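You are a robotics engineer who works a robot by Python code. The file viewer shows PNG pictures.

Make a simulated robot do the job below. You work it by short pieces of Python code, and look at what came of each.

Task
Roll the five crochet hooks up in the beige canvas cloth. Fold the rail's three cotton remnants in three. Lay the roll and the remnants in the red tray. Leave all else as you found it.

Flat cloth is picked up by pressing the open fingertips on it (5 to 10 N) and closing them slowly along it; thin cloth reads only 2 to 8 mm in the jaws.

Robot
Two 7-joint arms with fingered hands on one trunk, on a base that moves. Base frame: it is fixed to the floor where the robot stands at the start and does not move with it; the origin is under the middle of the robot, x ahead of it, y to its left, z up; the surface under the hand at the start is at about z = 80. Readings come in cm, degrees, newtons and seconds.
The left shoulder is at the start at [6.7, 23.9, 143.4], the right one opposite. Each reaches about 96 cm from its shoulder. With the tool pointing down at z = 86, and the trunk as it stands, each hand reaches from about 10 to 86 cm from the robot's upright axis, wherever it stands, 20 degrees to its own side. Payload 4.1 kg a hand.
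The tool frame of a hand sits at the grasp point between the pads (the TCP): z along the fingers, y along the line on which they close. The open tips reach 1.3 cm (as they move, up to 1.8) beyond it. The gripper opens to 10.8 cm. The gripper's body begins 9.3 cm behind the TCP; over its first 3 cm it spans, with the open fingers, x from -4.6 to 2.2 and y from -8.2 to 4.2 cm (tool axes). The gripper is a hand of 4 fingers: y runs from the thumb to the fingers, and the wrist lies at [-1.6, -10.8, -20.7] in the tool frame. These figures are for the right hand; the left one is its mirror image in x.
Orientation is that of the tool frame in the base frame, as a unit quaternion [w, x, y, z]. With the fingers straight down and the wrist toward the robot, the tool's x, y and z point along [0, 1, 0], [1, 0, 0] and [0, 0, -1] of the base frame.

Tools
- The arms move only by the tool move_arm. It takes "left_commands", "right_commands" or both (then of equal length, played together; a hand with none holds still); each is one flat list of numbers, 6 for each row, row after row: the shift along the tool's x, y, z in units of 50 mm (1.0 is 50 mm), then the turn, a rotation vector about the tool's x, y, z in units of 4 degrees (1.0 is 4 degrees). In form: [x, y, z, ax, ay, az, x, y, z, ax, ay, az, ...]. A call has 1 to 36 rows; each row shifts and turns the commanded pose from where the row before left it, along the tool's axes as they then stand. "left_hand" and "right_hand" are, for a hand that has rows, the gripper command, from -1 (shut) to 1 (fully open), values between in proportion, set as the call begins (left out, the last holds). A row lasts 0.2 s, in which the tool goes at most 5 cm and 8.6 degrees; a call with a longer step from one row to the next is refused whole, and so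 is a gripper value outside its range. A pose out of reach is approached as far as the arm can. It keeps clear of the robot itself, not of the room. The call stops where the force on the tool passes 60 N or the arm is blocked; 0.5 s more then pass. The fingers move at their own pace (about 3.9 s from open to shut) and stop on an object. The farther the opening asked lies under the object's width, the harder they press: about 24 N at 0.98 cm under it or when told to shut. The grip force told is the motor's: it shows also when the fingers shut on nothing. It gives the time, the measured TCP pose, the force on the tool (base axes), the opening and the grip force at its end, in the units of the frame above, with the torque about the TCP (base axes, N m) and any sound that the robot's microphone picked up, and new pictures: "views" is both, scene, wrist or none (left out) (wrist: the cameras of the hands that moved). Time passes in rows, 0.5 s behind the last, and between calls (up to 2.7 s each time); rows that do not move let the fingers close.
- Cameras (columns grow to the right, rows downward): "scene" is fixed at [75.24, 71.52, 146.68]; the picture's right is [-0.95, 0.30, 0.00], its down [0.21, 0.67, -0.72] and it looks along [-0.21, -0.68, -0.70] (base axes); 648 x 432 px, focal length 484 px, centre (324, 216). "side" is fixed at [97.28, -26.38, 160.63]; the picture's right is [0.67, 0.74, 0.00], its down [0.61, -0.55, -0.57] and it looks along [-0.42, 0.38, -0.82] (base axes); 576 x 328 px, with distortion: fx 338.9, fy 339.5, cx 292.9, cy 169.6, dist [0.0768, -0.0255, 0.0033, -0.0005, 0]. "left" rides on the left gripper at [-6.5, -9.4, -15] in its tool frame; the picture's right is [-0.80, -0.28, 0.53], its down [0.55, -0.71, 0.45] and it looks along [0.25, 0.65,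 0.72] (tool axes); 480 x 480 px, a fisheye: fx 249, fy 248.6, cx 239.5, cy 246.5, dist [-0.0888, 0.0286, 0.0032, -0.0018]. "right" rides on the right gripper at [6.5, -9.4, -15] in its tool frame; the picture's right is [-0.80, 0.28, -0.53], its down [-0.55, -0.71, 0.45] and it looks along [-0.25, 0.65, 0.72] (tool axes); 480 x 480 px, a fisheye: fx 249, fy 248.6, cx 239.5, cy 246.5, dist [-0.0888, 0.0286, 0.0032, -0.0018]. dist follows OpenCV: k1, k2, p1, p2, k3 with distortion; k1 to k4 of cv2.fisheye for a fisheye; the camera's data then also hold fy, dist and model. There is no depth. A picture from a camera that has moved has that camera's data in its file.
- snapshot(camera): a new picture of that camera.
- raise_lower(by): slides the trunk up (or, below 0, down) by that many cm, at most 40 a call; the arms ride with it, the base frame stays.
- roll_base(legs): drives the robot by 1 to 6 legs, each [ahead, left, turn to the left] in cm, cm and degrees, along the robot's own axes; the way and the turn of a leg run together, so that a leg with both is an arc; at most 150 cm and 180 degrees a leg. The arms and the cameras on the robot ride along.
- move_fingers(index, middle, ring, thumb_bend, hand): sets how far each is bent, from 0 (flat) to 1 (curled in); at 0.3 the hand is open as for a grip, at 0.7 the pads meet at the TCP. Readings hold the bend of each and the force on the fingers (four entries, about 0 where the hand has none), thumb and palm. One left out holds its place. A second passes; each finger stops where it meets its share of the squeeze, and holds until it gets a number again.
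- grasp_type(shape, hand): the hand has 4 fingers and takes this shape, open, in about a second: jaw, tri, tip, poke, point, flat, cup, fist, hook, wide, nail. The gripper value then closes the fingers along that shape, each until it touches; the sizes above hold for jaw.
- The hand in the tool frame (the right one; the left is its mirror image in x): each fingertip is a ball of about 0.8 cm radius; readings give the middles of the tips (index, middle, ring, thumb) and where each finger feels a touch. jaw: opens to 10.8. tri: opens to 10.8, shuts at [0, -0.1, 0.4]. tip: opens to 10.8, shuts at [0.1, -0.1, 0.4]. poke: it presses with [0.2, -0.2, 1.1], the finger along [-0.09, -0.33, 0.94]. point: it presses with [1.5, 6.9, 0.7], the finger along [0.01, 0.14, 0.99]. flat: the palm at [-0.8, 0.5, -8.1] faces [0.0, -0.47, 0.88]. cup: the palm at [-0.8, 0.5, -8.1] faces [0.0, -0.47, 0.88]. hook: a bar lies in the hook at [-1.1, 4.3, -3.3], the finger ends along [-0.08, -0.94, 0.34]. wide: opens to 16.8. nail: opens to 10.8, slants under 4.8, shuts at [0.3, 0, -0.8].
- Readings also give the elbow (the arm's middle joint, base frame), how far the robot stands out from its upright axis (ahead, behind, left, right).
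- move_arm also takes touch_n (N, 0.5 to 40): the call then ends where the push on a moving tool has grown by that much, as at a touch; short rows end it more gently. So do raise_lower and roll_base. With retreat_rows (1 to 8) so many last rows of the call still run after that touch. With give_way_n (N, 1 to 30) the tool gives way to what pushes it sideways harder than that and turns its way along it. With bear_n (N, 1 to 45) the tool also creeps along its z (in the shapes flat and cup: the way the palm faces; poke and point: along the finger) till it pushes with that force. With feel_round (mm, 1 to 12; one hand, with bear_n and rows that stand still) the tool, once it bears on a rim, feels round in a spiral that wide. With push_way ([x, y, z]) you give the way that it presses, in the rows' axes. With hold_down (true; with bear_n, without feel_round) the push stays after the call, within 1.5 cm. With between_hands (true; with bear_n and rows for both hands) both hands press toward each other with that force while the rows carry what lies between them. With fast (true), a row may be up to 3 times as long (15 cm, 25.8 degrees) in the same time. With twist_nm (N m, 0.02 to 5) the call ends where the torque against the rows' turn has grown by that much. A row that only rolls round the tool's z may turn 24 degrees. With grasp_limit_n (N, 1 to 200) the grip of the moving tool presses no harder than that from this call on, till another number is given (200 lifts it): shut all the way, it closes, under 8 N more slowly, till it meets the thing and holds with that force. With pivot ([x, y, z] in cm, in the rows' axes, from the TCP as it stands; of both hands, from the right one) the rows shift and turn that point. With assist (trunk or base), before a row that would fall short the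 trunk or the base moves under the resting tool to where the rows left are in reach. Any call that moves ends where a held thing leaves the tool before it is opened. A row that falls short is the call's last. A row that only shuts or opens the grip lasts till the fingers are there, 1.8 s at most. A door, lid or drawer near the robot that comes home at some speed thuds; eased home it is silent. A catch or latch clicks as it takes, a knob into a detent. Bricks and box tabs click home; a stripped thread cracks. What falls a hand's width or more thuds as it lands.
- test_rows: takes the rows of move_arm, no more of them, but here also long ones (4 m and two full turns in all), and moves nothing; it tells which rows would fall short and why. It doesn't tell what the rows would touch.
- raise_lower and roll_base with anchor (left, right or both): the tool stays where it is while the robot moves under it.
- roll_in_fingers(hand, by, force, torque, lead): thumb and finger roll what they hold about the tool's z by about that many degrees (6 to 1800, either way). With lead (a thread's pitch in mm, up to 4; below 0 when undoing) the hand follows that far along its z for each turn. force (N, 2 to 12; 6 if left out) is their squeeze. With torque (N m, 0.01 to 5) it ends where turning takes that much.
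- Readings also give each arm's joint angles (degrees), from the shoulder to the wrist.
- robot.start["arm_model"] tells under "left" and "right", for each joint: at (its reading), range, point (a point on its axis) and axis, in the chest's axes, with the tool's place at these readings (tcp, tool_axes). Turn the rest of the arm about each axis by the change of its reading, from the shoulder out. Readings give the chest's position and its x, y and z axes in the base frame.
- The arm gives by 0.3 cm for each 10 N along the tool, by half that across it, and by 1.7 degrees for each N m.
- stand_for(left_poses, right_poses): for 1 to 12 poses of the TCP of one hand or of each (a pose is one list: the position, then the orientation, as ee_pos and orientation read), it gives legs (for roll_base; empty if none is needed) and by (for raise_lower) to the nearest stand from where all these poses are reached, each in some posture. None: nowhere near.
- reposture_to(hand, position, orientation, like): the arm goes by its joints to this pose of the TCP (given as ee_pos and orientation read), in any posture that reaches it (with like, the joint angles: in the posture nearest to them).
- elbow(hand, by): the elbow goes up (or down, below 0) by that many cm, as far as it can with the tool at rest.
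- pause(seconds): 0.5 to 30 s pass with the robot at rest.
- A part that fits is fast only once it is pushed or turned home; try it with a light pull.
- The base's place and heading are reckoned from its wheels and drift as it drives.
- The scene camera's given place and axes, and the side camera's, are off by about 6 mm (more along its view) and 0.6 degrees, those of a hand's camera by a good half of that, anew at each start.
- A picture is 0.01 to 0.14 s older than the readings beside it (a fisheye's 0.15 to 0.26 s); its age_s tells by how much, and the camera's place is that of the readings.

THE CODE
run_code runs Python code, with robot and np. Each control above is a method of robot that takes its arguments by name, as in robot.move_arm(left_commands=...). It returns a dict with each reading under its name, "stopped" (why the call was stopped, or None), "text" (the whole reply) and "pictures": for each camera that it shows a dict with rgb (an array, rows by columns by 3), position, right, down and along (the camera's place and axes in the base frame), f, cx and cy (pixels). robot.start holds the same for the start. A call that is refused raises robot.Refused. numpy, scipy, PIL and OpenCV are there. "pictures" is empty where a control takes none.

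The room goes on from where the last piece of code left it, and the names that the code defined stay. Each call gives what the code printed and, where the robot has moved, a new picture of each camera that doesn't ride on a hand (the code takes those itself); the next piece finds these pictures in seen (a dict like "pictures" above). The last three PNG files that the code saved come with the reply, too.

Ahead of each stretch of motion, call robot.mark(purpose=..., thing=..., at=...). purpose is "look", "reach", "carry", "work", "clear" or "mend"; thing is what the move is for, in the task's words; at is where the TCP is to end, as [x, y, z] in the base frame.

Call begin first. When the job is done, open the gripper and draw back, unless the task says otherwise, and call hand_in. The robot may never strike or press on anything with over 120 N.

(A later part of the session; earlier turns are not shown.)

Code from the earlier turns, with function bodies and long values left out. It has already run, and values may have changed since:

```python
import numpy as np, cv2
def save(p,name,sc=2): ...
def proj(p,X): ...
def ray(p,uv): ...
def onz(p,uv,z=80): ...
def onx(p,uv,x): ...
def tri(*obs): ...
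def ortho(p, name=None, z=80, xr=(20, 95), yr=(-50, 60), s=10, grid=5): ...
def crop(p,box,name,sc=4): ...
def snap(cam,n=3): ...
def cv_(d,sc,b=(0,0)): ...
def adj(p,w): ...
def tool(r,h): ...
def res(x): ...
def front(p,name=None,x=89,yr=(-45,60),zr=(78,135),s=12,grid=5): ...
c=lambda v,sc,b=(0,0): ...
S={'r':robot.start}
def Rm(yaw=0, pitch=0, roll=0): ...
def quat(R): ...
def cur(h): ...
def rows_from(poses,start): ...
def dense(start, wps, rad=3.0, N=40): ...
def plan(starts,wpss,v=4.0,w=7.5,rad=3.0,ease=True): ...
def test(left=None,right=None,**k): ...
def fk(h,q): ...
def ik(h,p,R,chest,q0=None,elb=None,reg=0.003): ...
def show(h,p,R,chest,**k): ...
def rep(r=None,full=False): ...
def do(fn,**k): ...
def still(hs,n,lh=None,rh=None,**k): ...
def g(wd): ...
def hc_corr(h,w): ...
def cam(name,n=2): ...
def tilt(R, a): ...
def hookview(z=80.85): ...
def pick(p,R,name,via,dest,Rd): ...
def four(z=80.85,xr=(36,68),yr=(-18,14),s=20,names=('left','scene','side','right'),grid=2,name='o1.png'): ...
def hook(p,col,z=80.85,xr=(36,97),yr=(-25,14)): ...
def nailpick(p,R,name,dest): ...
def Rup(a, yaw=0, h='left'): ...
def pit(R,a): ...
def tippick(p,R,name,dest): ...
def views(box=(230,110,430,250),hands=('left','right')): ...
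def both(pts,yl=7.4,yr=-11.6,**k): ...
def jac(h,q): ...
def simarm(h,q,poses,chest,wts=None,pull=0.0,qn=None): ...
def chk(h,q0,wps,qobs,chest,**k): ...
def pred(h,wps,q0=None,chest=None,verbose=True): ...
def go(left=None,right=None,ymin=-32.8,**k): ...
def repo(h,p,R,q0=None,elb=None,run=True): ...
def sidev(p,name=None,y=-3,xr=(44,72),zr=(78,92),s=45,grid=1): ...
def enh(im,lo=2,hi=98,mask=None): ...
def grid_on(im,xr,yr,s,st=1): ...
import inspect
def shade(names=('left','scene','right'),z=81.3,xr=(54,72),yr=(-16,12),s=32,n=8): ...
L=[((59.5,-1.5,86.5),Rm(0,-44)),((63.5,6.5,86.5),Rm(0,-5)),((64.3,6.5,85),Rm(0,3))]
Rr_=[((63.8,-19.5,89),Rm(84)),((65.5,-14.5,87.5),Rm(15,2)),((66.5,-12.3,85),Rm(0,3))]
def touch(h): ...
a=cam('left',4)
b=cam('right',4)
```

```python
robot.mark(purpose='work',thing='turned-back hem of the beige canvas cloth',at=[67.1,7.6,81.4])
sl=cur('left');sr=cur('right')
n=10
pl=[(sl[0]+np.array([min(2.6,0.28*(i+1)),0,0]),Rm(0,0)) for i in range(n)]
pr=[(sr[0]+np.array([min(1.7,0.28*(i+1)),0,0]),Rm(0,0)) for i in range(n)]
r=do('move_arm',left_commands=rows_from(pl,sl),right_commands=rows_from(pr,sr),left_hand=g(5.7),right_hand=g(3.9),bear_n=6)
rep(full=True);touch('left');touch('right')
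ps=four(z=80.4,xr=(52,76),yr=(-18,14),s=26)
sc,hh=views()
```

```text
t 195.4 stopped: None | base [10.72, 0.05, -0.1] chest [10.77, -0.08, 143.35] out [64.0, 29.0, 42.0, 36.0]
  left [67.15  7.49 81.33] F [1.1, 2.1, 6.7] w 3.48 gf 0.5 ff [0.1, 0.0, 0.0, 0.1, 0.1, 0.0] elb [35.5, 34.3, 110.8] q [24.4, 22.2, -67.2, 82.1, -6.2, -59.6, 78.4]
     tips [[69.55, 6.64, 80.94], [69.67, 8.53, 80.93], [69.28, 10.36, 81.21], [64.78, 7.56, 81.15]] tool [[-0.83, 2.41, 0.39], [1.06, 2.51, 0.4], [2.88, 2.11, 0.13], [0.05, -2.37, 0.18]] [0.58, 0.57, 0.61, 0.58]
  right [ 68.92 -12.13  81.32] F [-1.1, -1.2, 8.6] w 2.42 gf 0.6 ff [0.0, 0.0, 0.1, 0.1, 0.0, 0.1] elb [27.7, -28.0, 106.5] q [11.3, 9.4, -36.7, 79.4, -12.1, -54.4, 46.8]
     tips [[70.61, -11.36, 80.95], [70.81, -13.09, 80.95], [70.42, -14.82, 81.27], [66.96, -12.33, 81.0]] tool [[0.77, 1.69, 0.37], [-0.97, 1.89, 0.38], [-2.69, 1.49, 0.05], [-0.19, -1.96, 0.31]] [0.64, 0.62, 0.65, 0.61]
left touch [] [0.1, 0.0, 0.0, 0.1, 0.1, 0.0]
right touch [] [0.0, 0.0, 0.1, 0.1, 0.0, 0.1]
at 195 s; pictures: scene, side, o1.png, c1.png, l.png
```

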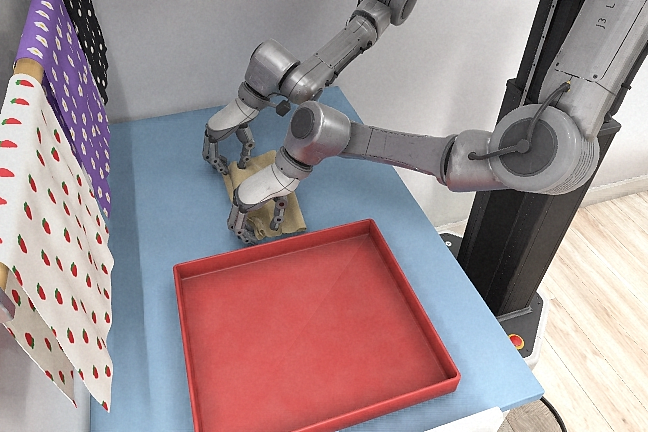

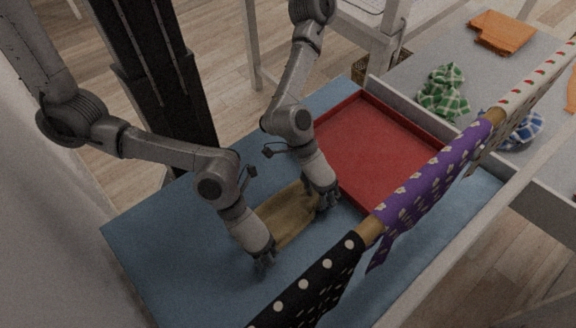

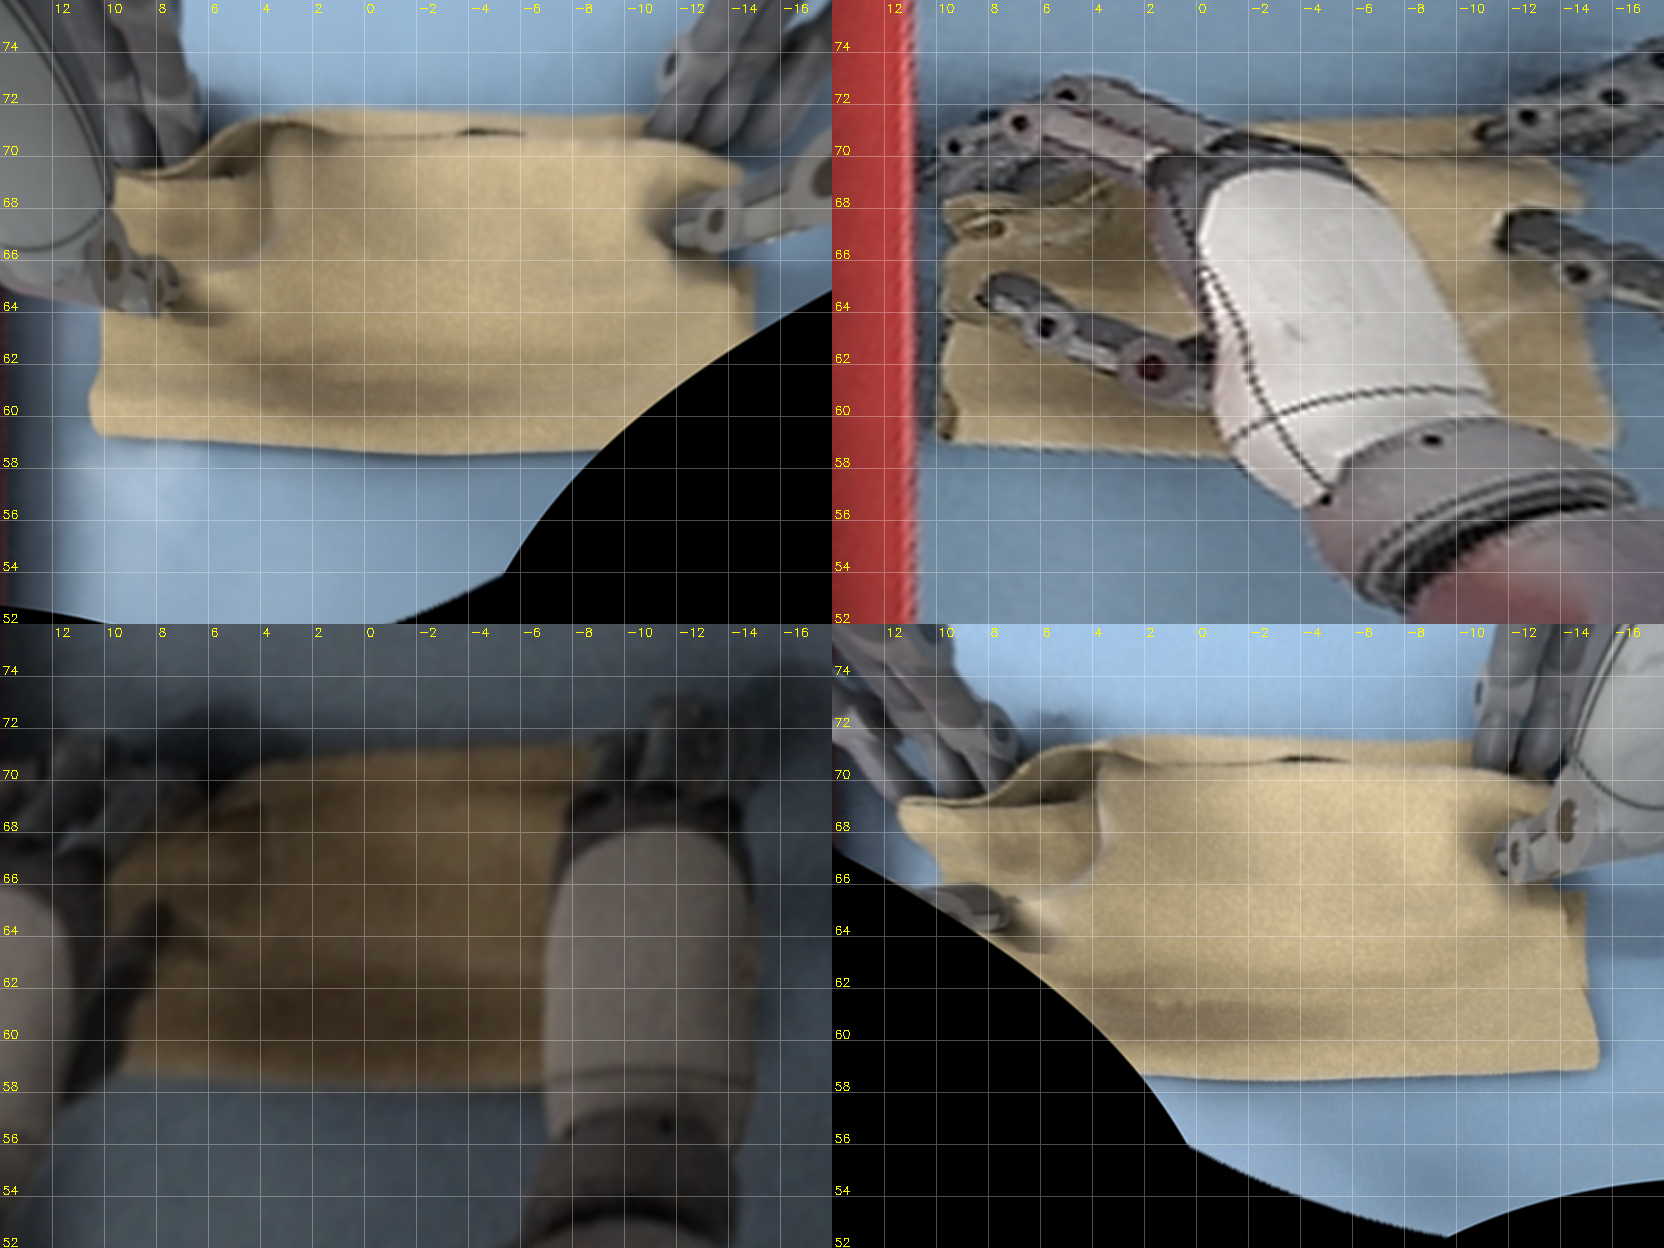

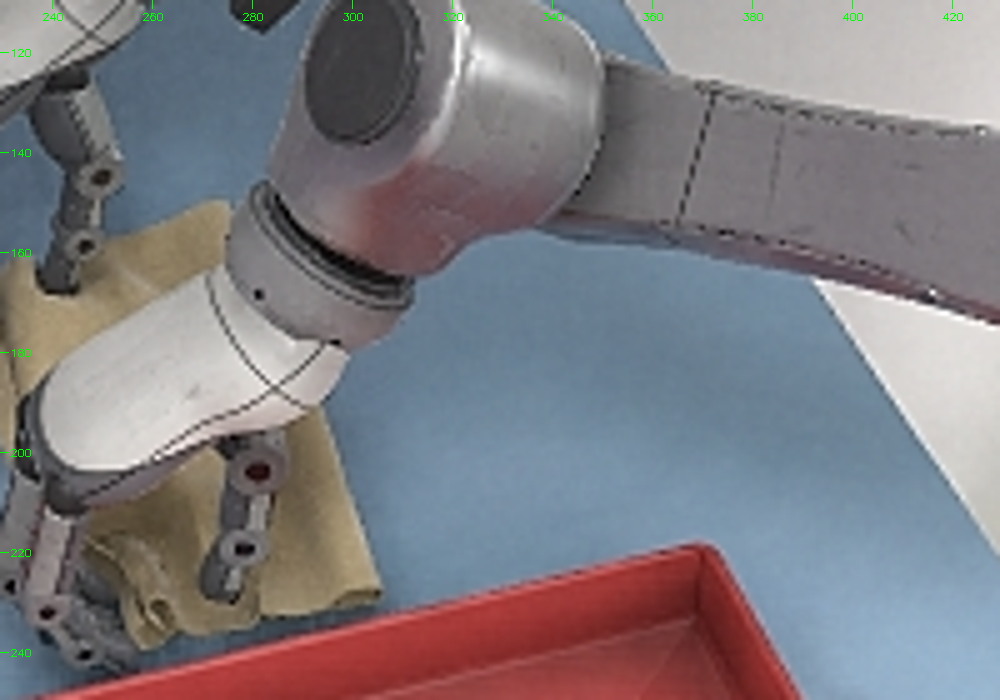

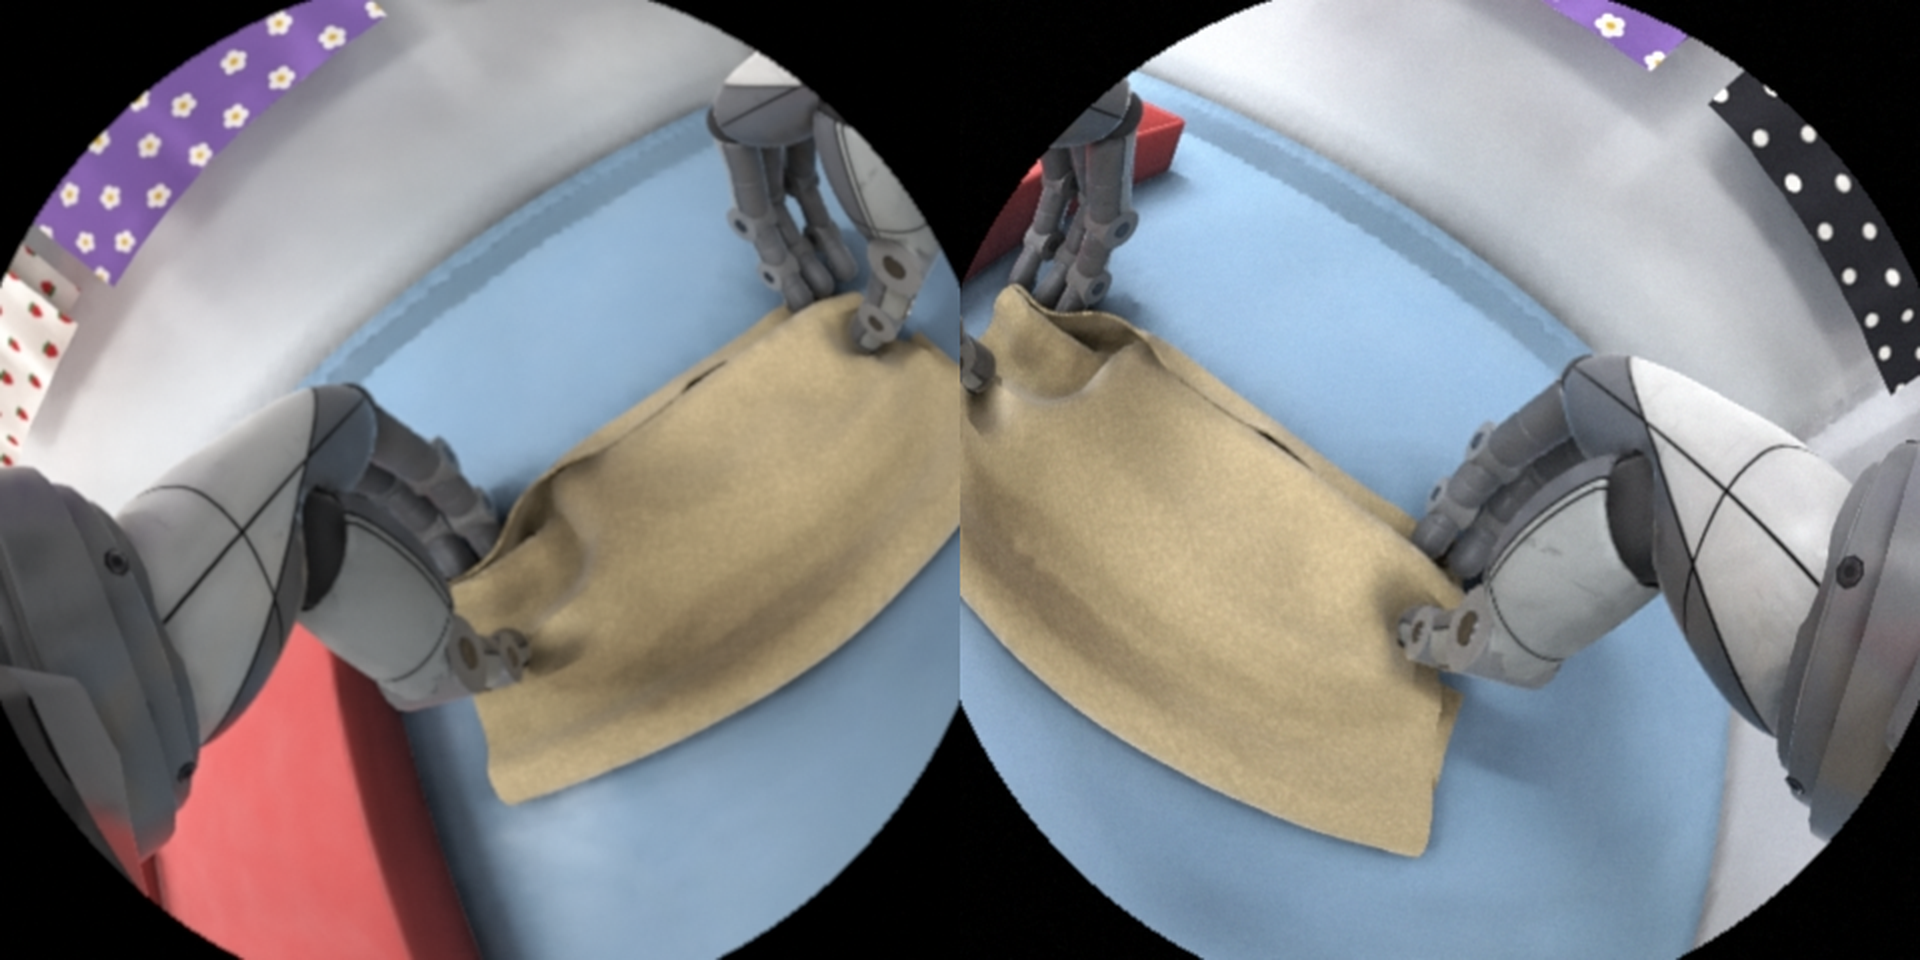

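```python
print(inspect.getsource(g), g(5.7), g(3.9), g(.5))
print(r['text'])
s=robot.snapshot(camera='scene'); print(s['text'][:1500])
```

```text
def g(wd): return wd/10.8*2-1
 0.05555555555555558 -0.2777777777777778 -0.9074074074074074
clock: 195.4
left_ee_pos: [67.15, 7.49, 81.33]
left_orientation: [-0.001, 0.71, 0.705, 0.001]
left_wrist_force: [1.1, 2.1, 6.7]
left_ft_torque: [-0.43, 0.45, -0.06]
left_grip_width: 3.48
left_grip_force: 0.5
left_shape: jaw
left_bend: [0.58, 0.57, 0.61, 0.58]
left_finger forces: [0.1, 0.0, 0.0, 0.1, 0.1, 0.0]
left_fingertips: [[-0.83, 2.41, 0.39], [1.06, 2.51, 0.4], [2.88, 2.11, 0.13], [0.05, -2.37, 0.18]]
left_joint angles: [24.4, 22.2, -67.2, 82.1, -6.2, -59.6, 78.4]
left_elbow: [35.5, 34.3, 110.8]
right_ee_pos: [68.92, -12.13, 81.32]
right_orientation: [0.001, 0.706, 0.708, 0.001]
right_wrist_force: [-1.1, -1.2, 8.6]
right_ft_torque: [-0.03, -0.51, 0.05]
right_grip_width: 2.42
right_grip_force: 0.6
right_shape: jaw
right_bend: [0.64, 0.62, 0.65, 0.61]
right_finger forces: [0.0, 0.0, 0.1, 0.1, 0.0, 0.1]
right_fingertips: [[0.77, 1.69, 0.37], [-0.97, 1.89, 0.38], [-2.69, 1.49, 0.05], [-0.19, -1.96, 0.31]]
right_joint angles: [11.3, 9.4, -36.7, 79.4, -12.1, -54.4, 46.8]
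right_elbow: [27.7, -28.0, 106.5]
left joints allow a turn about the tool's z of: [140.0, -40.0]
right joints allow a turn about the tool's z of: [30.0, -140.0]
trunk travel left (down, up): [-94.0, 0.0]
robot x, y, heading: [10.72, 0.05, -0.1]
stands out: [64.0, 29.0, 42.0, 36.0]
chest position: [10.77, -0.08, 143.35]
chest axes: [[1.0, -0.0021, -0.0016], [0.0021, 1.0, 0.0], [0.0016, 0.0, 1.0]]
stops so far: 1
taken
at 195 s; pictures: none, as the robot has not moved
```

```python
a=cam('left',8);b=cam('right',8);sc=cam('scene',10);sd=cam('side',10)
crop(a,(200,180,400,340),'c1.png',6)
crop(b,(0,120,200,260),'c2.png',7)
crop(sc,(215,140,315,250),'c3.png',10)
```

```text
at 195 s; pictures: c1.png, c2.png, c3.png
```

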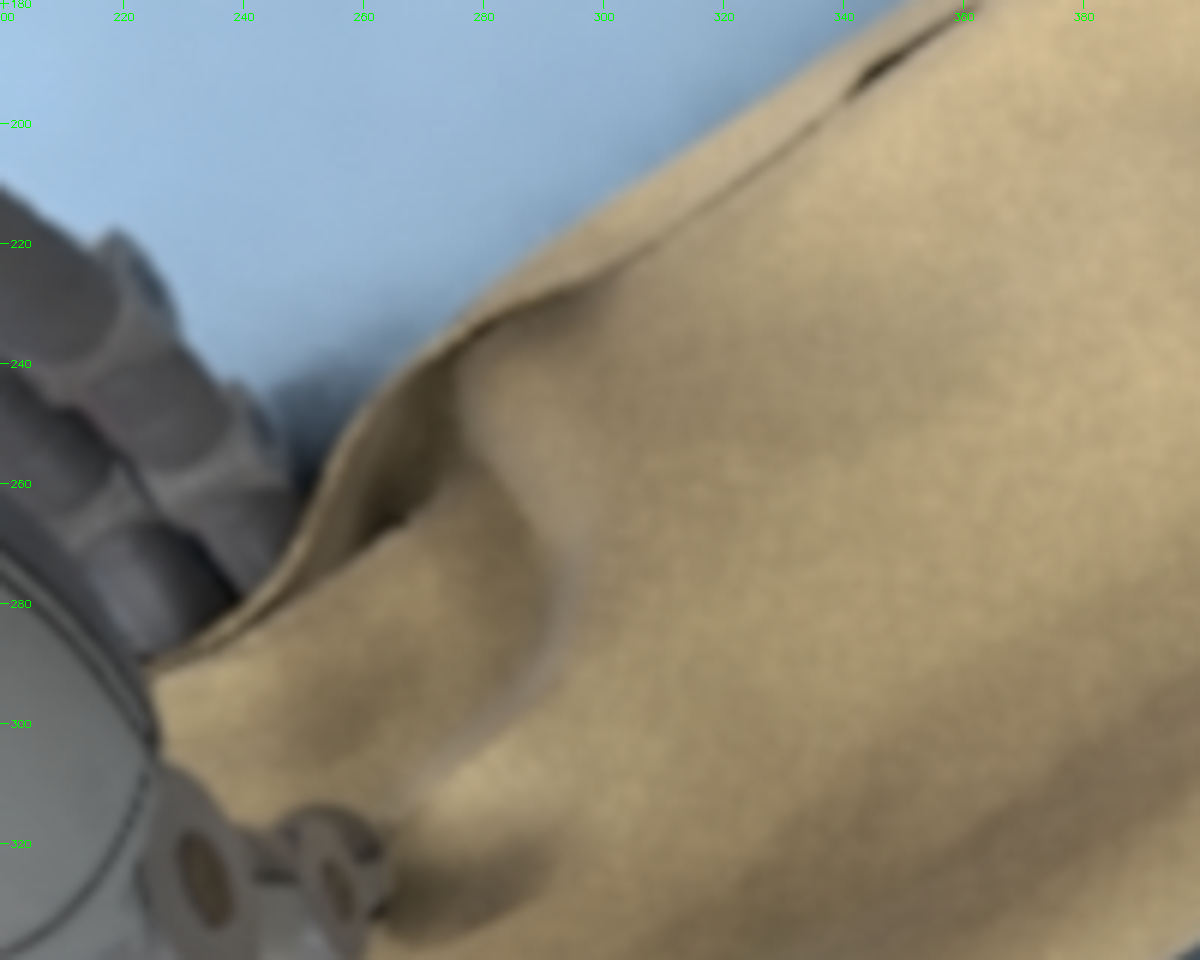

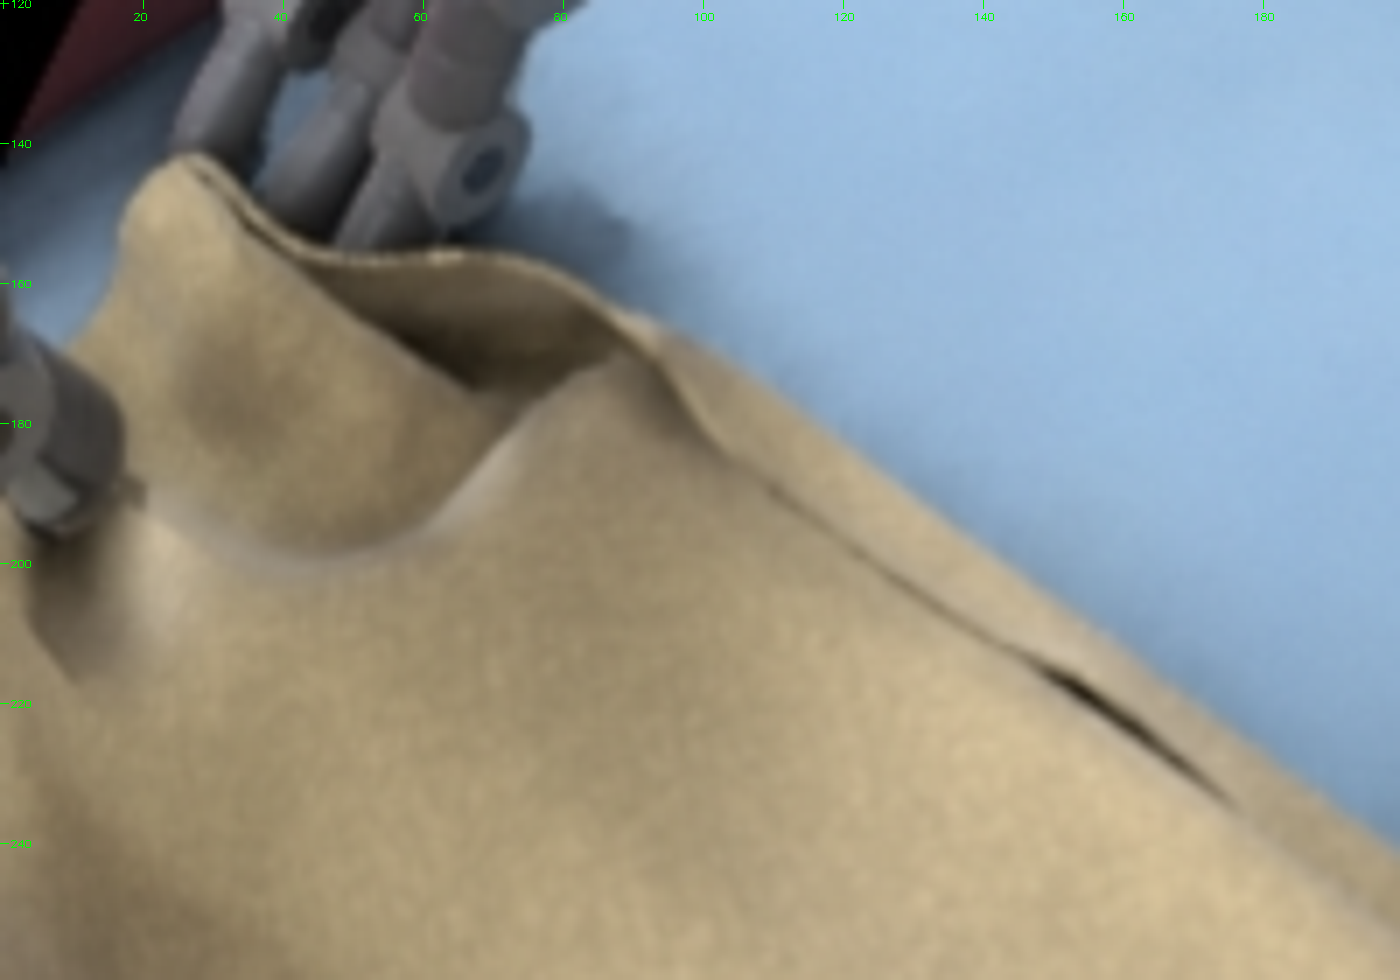

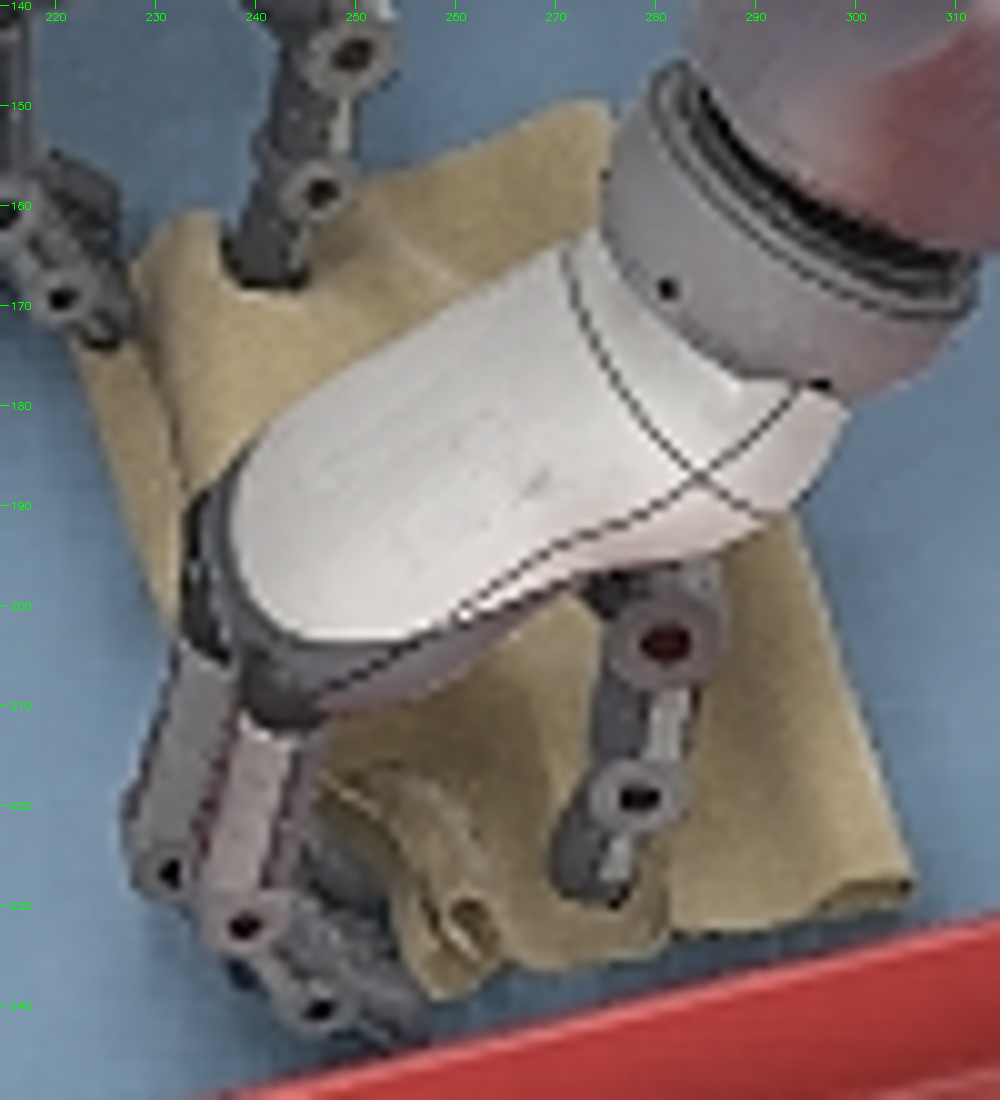

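```python
robot.mark(purpose='mend',thing='turned-back hem of the beige canvas cloth',at=[68.9,-12.1,81.3])
sr=cur('right')
pr=[(sr[0],Rm(0,1.2))]*6
r=do('move_arm',right_commands=rows_from(pr,sr),bear_n=15)
rep(full=True);touch('right')
ps=four(z=80.4,xr=(54,78),yr=(-18,14),s=26)
```

```text
> right_touch: [-, -, -, [0.24, -2.07, 1.34]]
t 196.7 stopped: None | base [10.72, 0.05, -0.1] chest [10.65, -0.07, 143.35] out [64.0, 29.0, 42.0, 36.0]
  left [67.15  7.52 81.32] F [0.7, 1.8, 7.4] w 3.45 gf 0.7 ff [0.0, 0.2, 0.0, 0.0, 0.1, 0.0] elb [35.6, 34.3, 110.8] q [24.5, 22.1, -67.2, 81.9, -6.0, -59.5, 78.4]
     tips [[69.55, 6.67, 80.93], [69.67, 8.56, 80.92], [69.17, 10.31, 81.23], [64.78, 7.59, 81.14]] tool [[-0.83, 2.41, 0.39], [1.06, 2.51, 0.4], [2.8, 2.0, 0.1], [0.05, -2.37, 0.18]] [0.58, 0.57, 0.61, 0.58]
  right [ 68.93 -12.13  81.31] F [-2.3, -1.0, 14.7] w 2.35 gf 0.7 ff [0.0, 0.1, 0.0, 0.0, 0.8, 0.0] elb [27.5, -28.0, 106.4] q [10.9, 9.2, -36.6, 79.1, -13.3, -53.5, 47.5]
     tips [[70.63, -11.37, 80.97], [70.71, -13.14, 80.93], [70.32, -14.84, 81.33], [67.0, -12.32, 81.1]] tool [[0.77, 1.69, 0.37], [-1.0, 1.78, 0.41], [-2.71, 1.4, 0.01], [-0.2, -1.93, 0.18]] [0.64, 0.63, 0.66, 0.61]
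right touch [('thumb', [66.88, -11.89, 79.94])] [0.0, 0.1, 0.0, 0.0, 0.8, 0.0]
at 197 s; pictures: scene, side, o1.png
```

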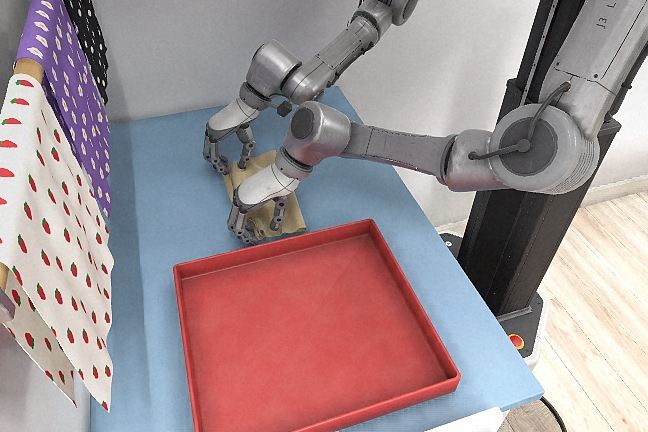

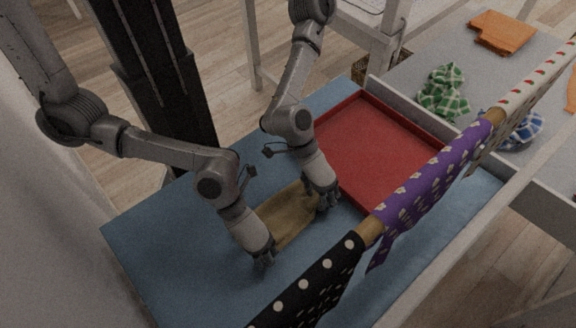

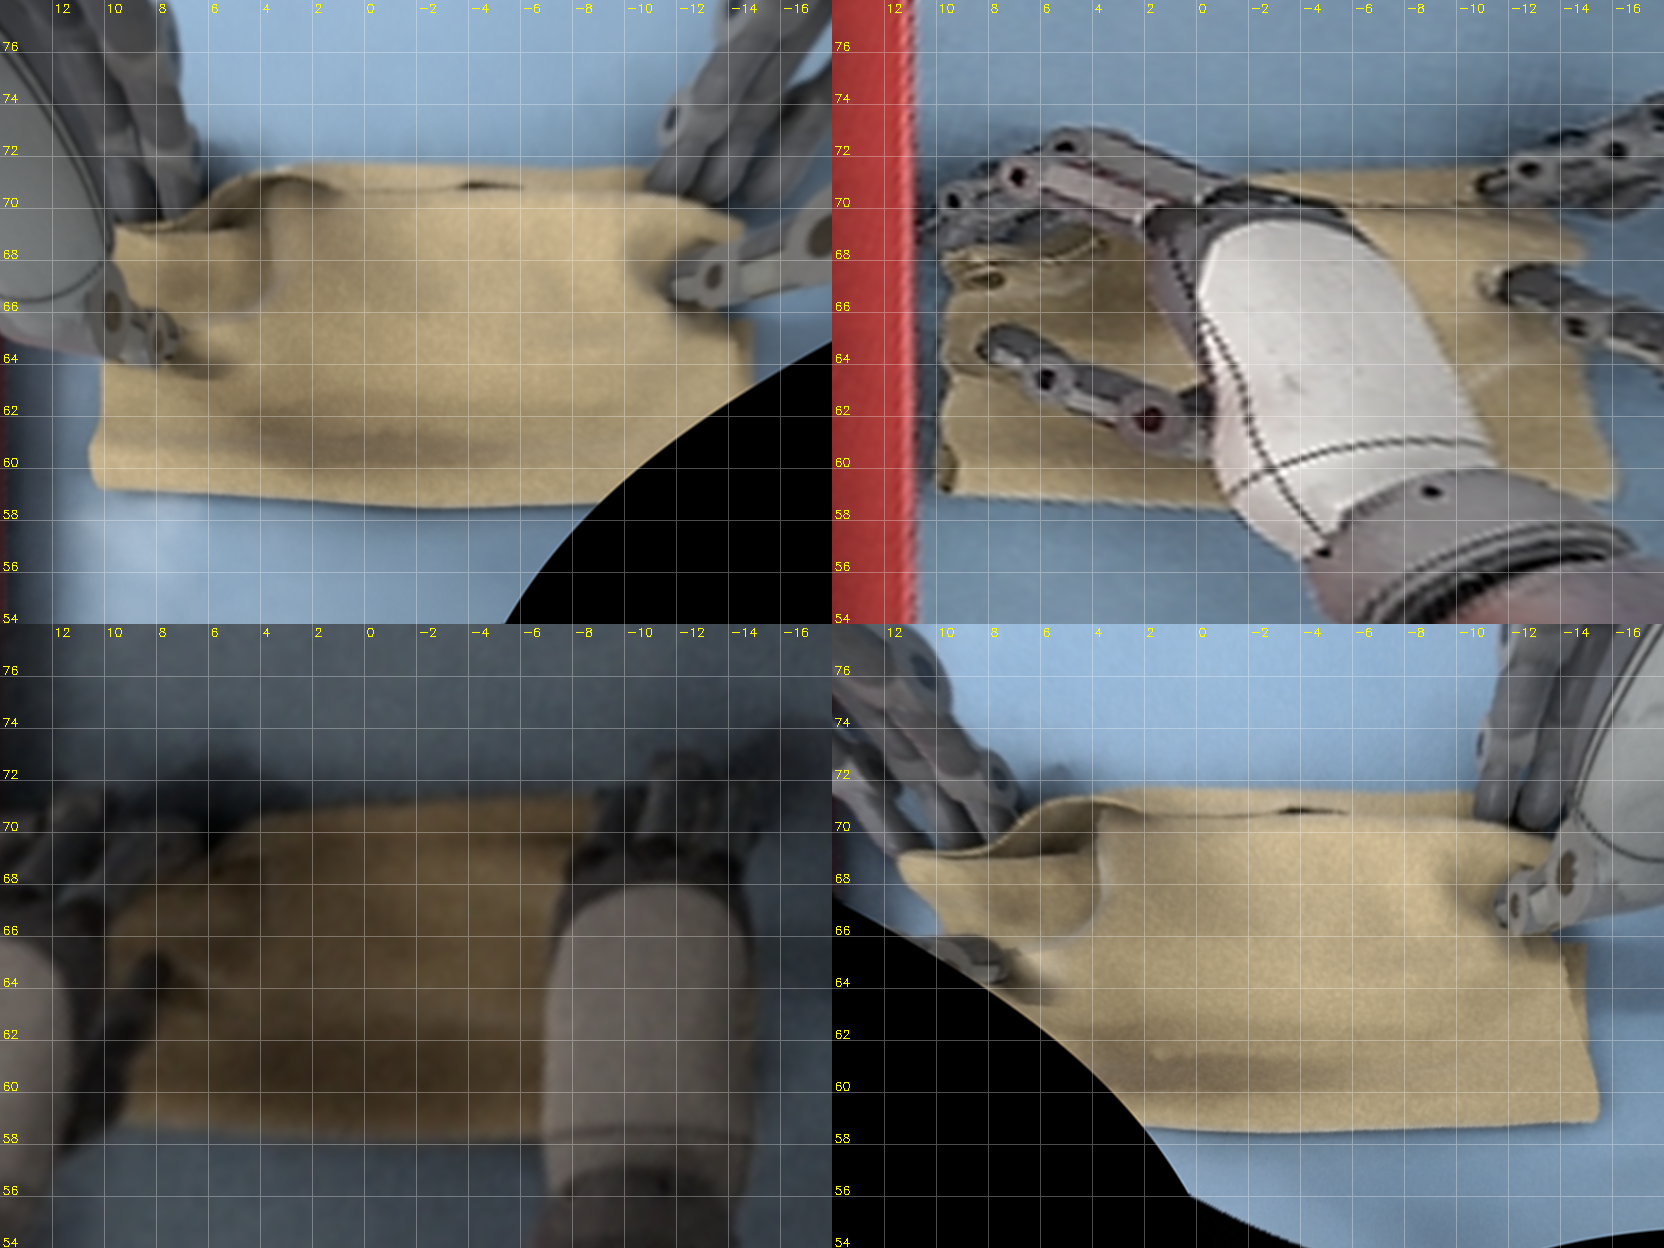

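```python
r=do('move_fingers',index=0.38,middle=0.38,ring=0.38,hand='right')
rep(full=True);touch('right')
ps=four(z=80.4,xr=(54,78),yr=(-18,14),s=26)
sc,hh=views(box=(200,120,340,250))
```

```text
t 198.0 stopped: None | base [10.72, 0.05, -0.1] chest [10.62, -0.06, 143.35] out [65.0, 29.0, 42.0, 36.0]
  left [67.14  7.53 81.33] F [0.9, 2.0, 7.0] w 3.45 gf 0.2 ff [0.0, 0.0, 0.0, 0.0, 0.0, 0.1] elb [35.6, 34.3, 110.8] q [24.5, 22.1, -67.2, 81.9, -6.0, -59.5, 78.4]
     tips [[69.54, 6.68, 80.94], [69.66, 8.57, 80.93], [69.16, 10.32, 81.24], [64.77, 7.6, 81.15]] tool [[-0.83, 2.41, 0.39], [1.06, 2.51, 0.4], [2.8, 2.0, 0.1], [0.05, -2.37, 0.18]] [0.58, 0.57, 0.61, 0.58]
  right [ 68.93 -12.13  81.37] F [-3.5, -1.0, 15.8] w 3.74 gf 0.1 ff [0.0, 0.0, 0.0, 0.0, 0.0, 0.1] elb [27.4, -28.0, 106.4] q [10.7, 9.2, -36.6, 79.2, -14.0, -53.0, 47.8]
     tips [[72.14, -11.33, 80.84], [72.44, -13.13, 80.99], [72.84, -14.85, 81.14], [66.98, -12.19, 81.08]] tool [[0.81, 3.19, 0.61], [-0.99, 3.5, 0.48], [-2.71, 3.91, 0.34], [-0.07, -1.96, 0.24]] [0.51, 0.49, 0.47, 0.61]
right touch [] [0.0, 0.0, 0.0, 0.0, 0.0, 0.1]
at 200 s; pictures: scene, side, o1.png, c1.png, l.png
```

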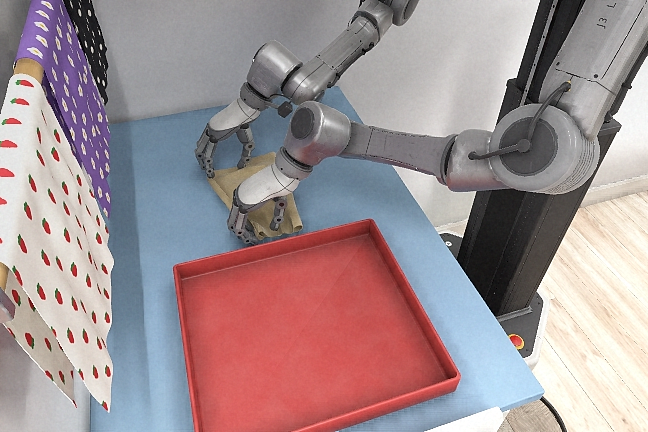

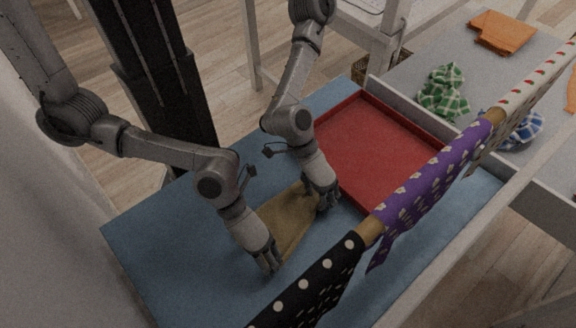

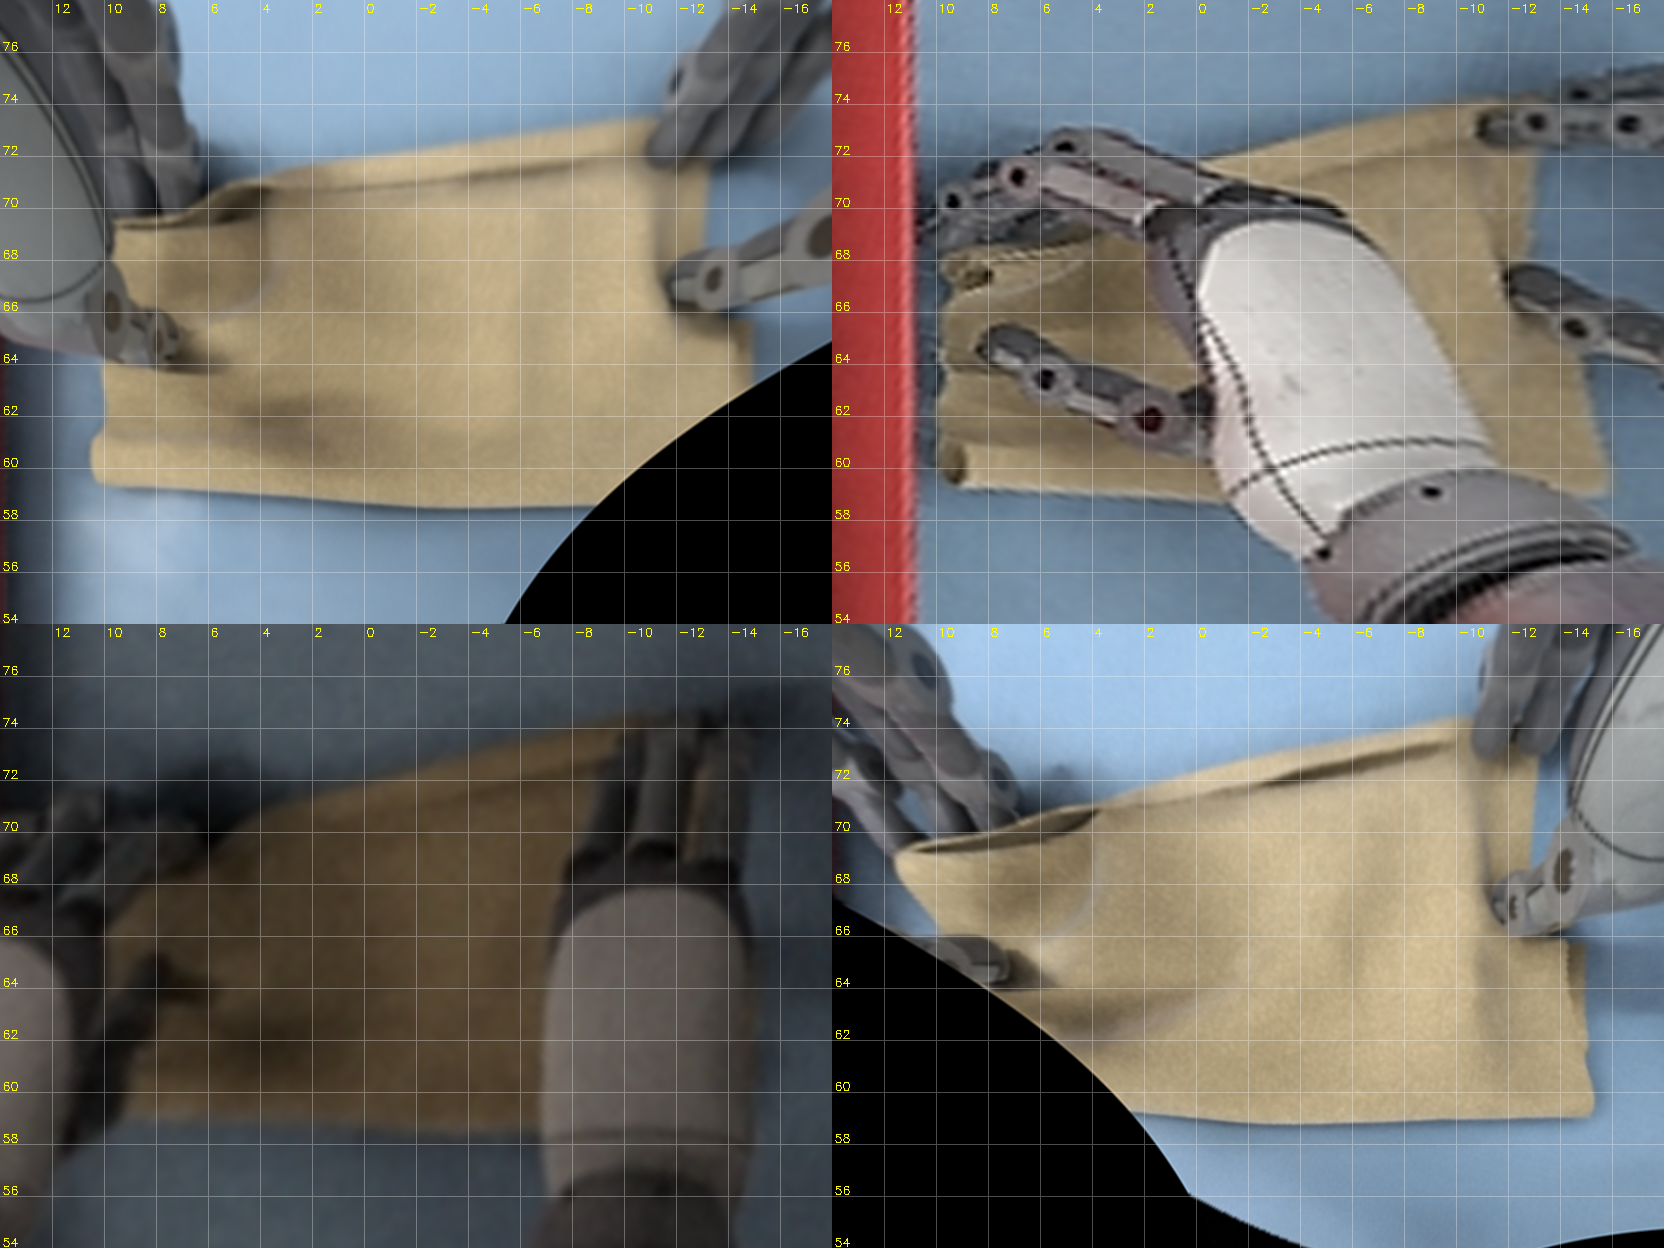

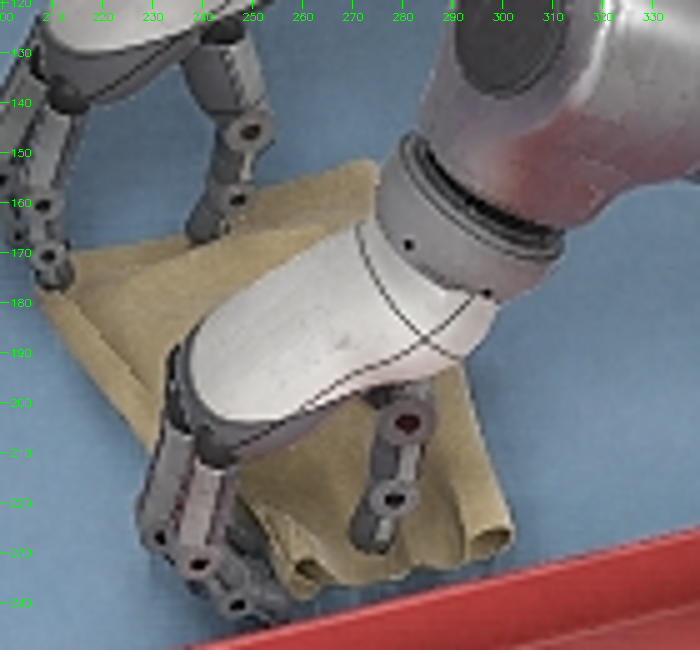

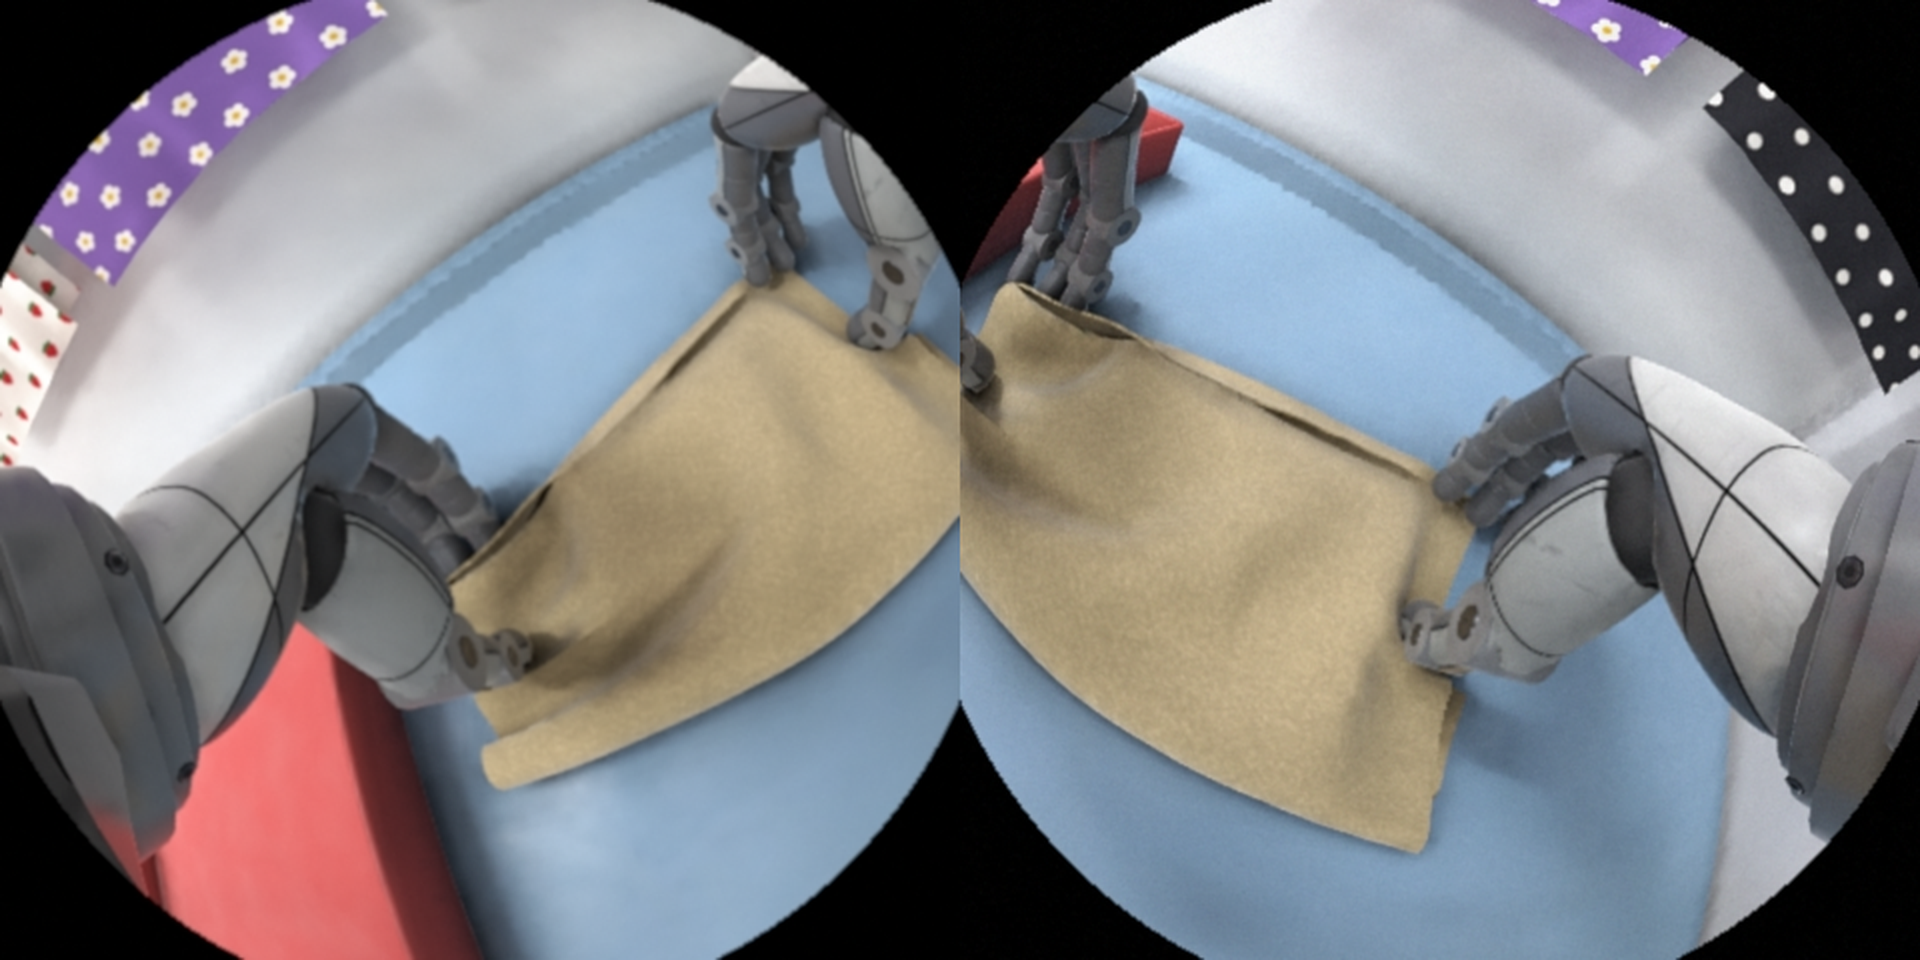

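```python
ps=four(z=80.4,xr=(54,78),yr=(-18,14),s=26)
a=cam('left',6);b=cam('right',6)
crop(a,(300,100,460,220),'c1.png',7)
crop(b,(140,170,300,290),'c2.png',7)
```

```text
at 200 s; pictures: o1.png, c1.png, c2.png
```

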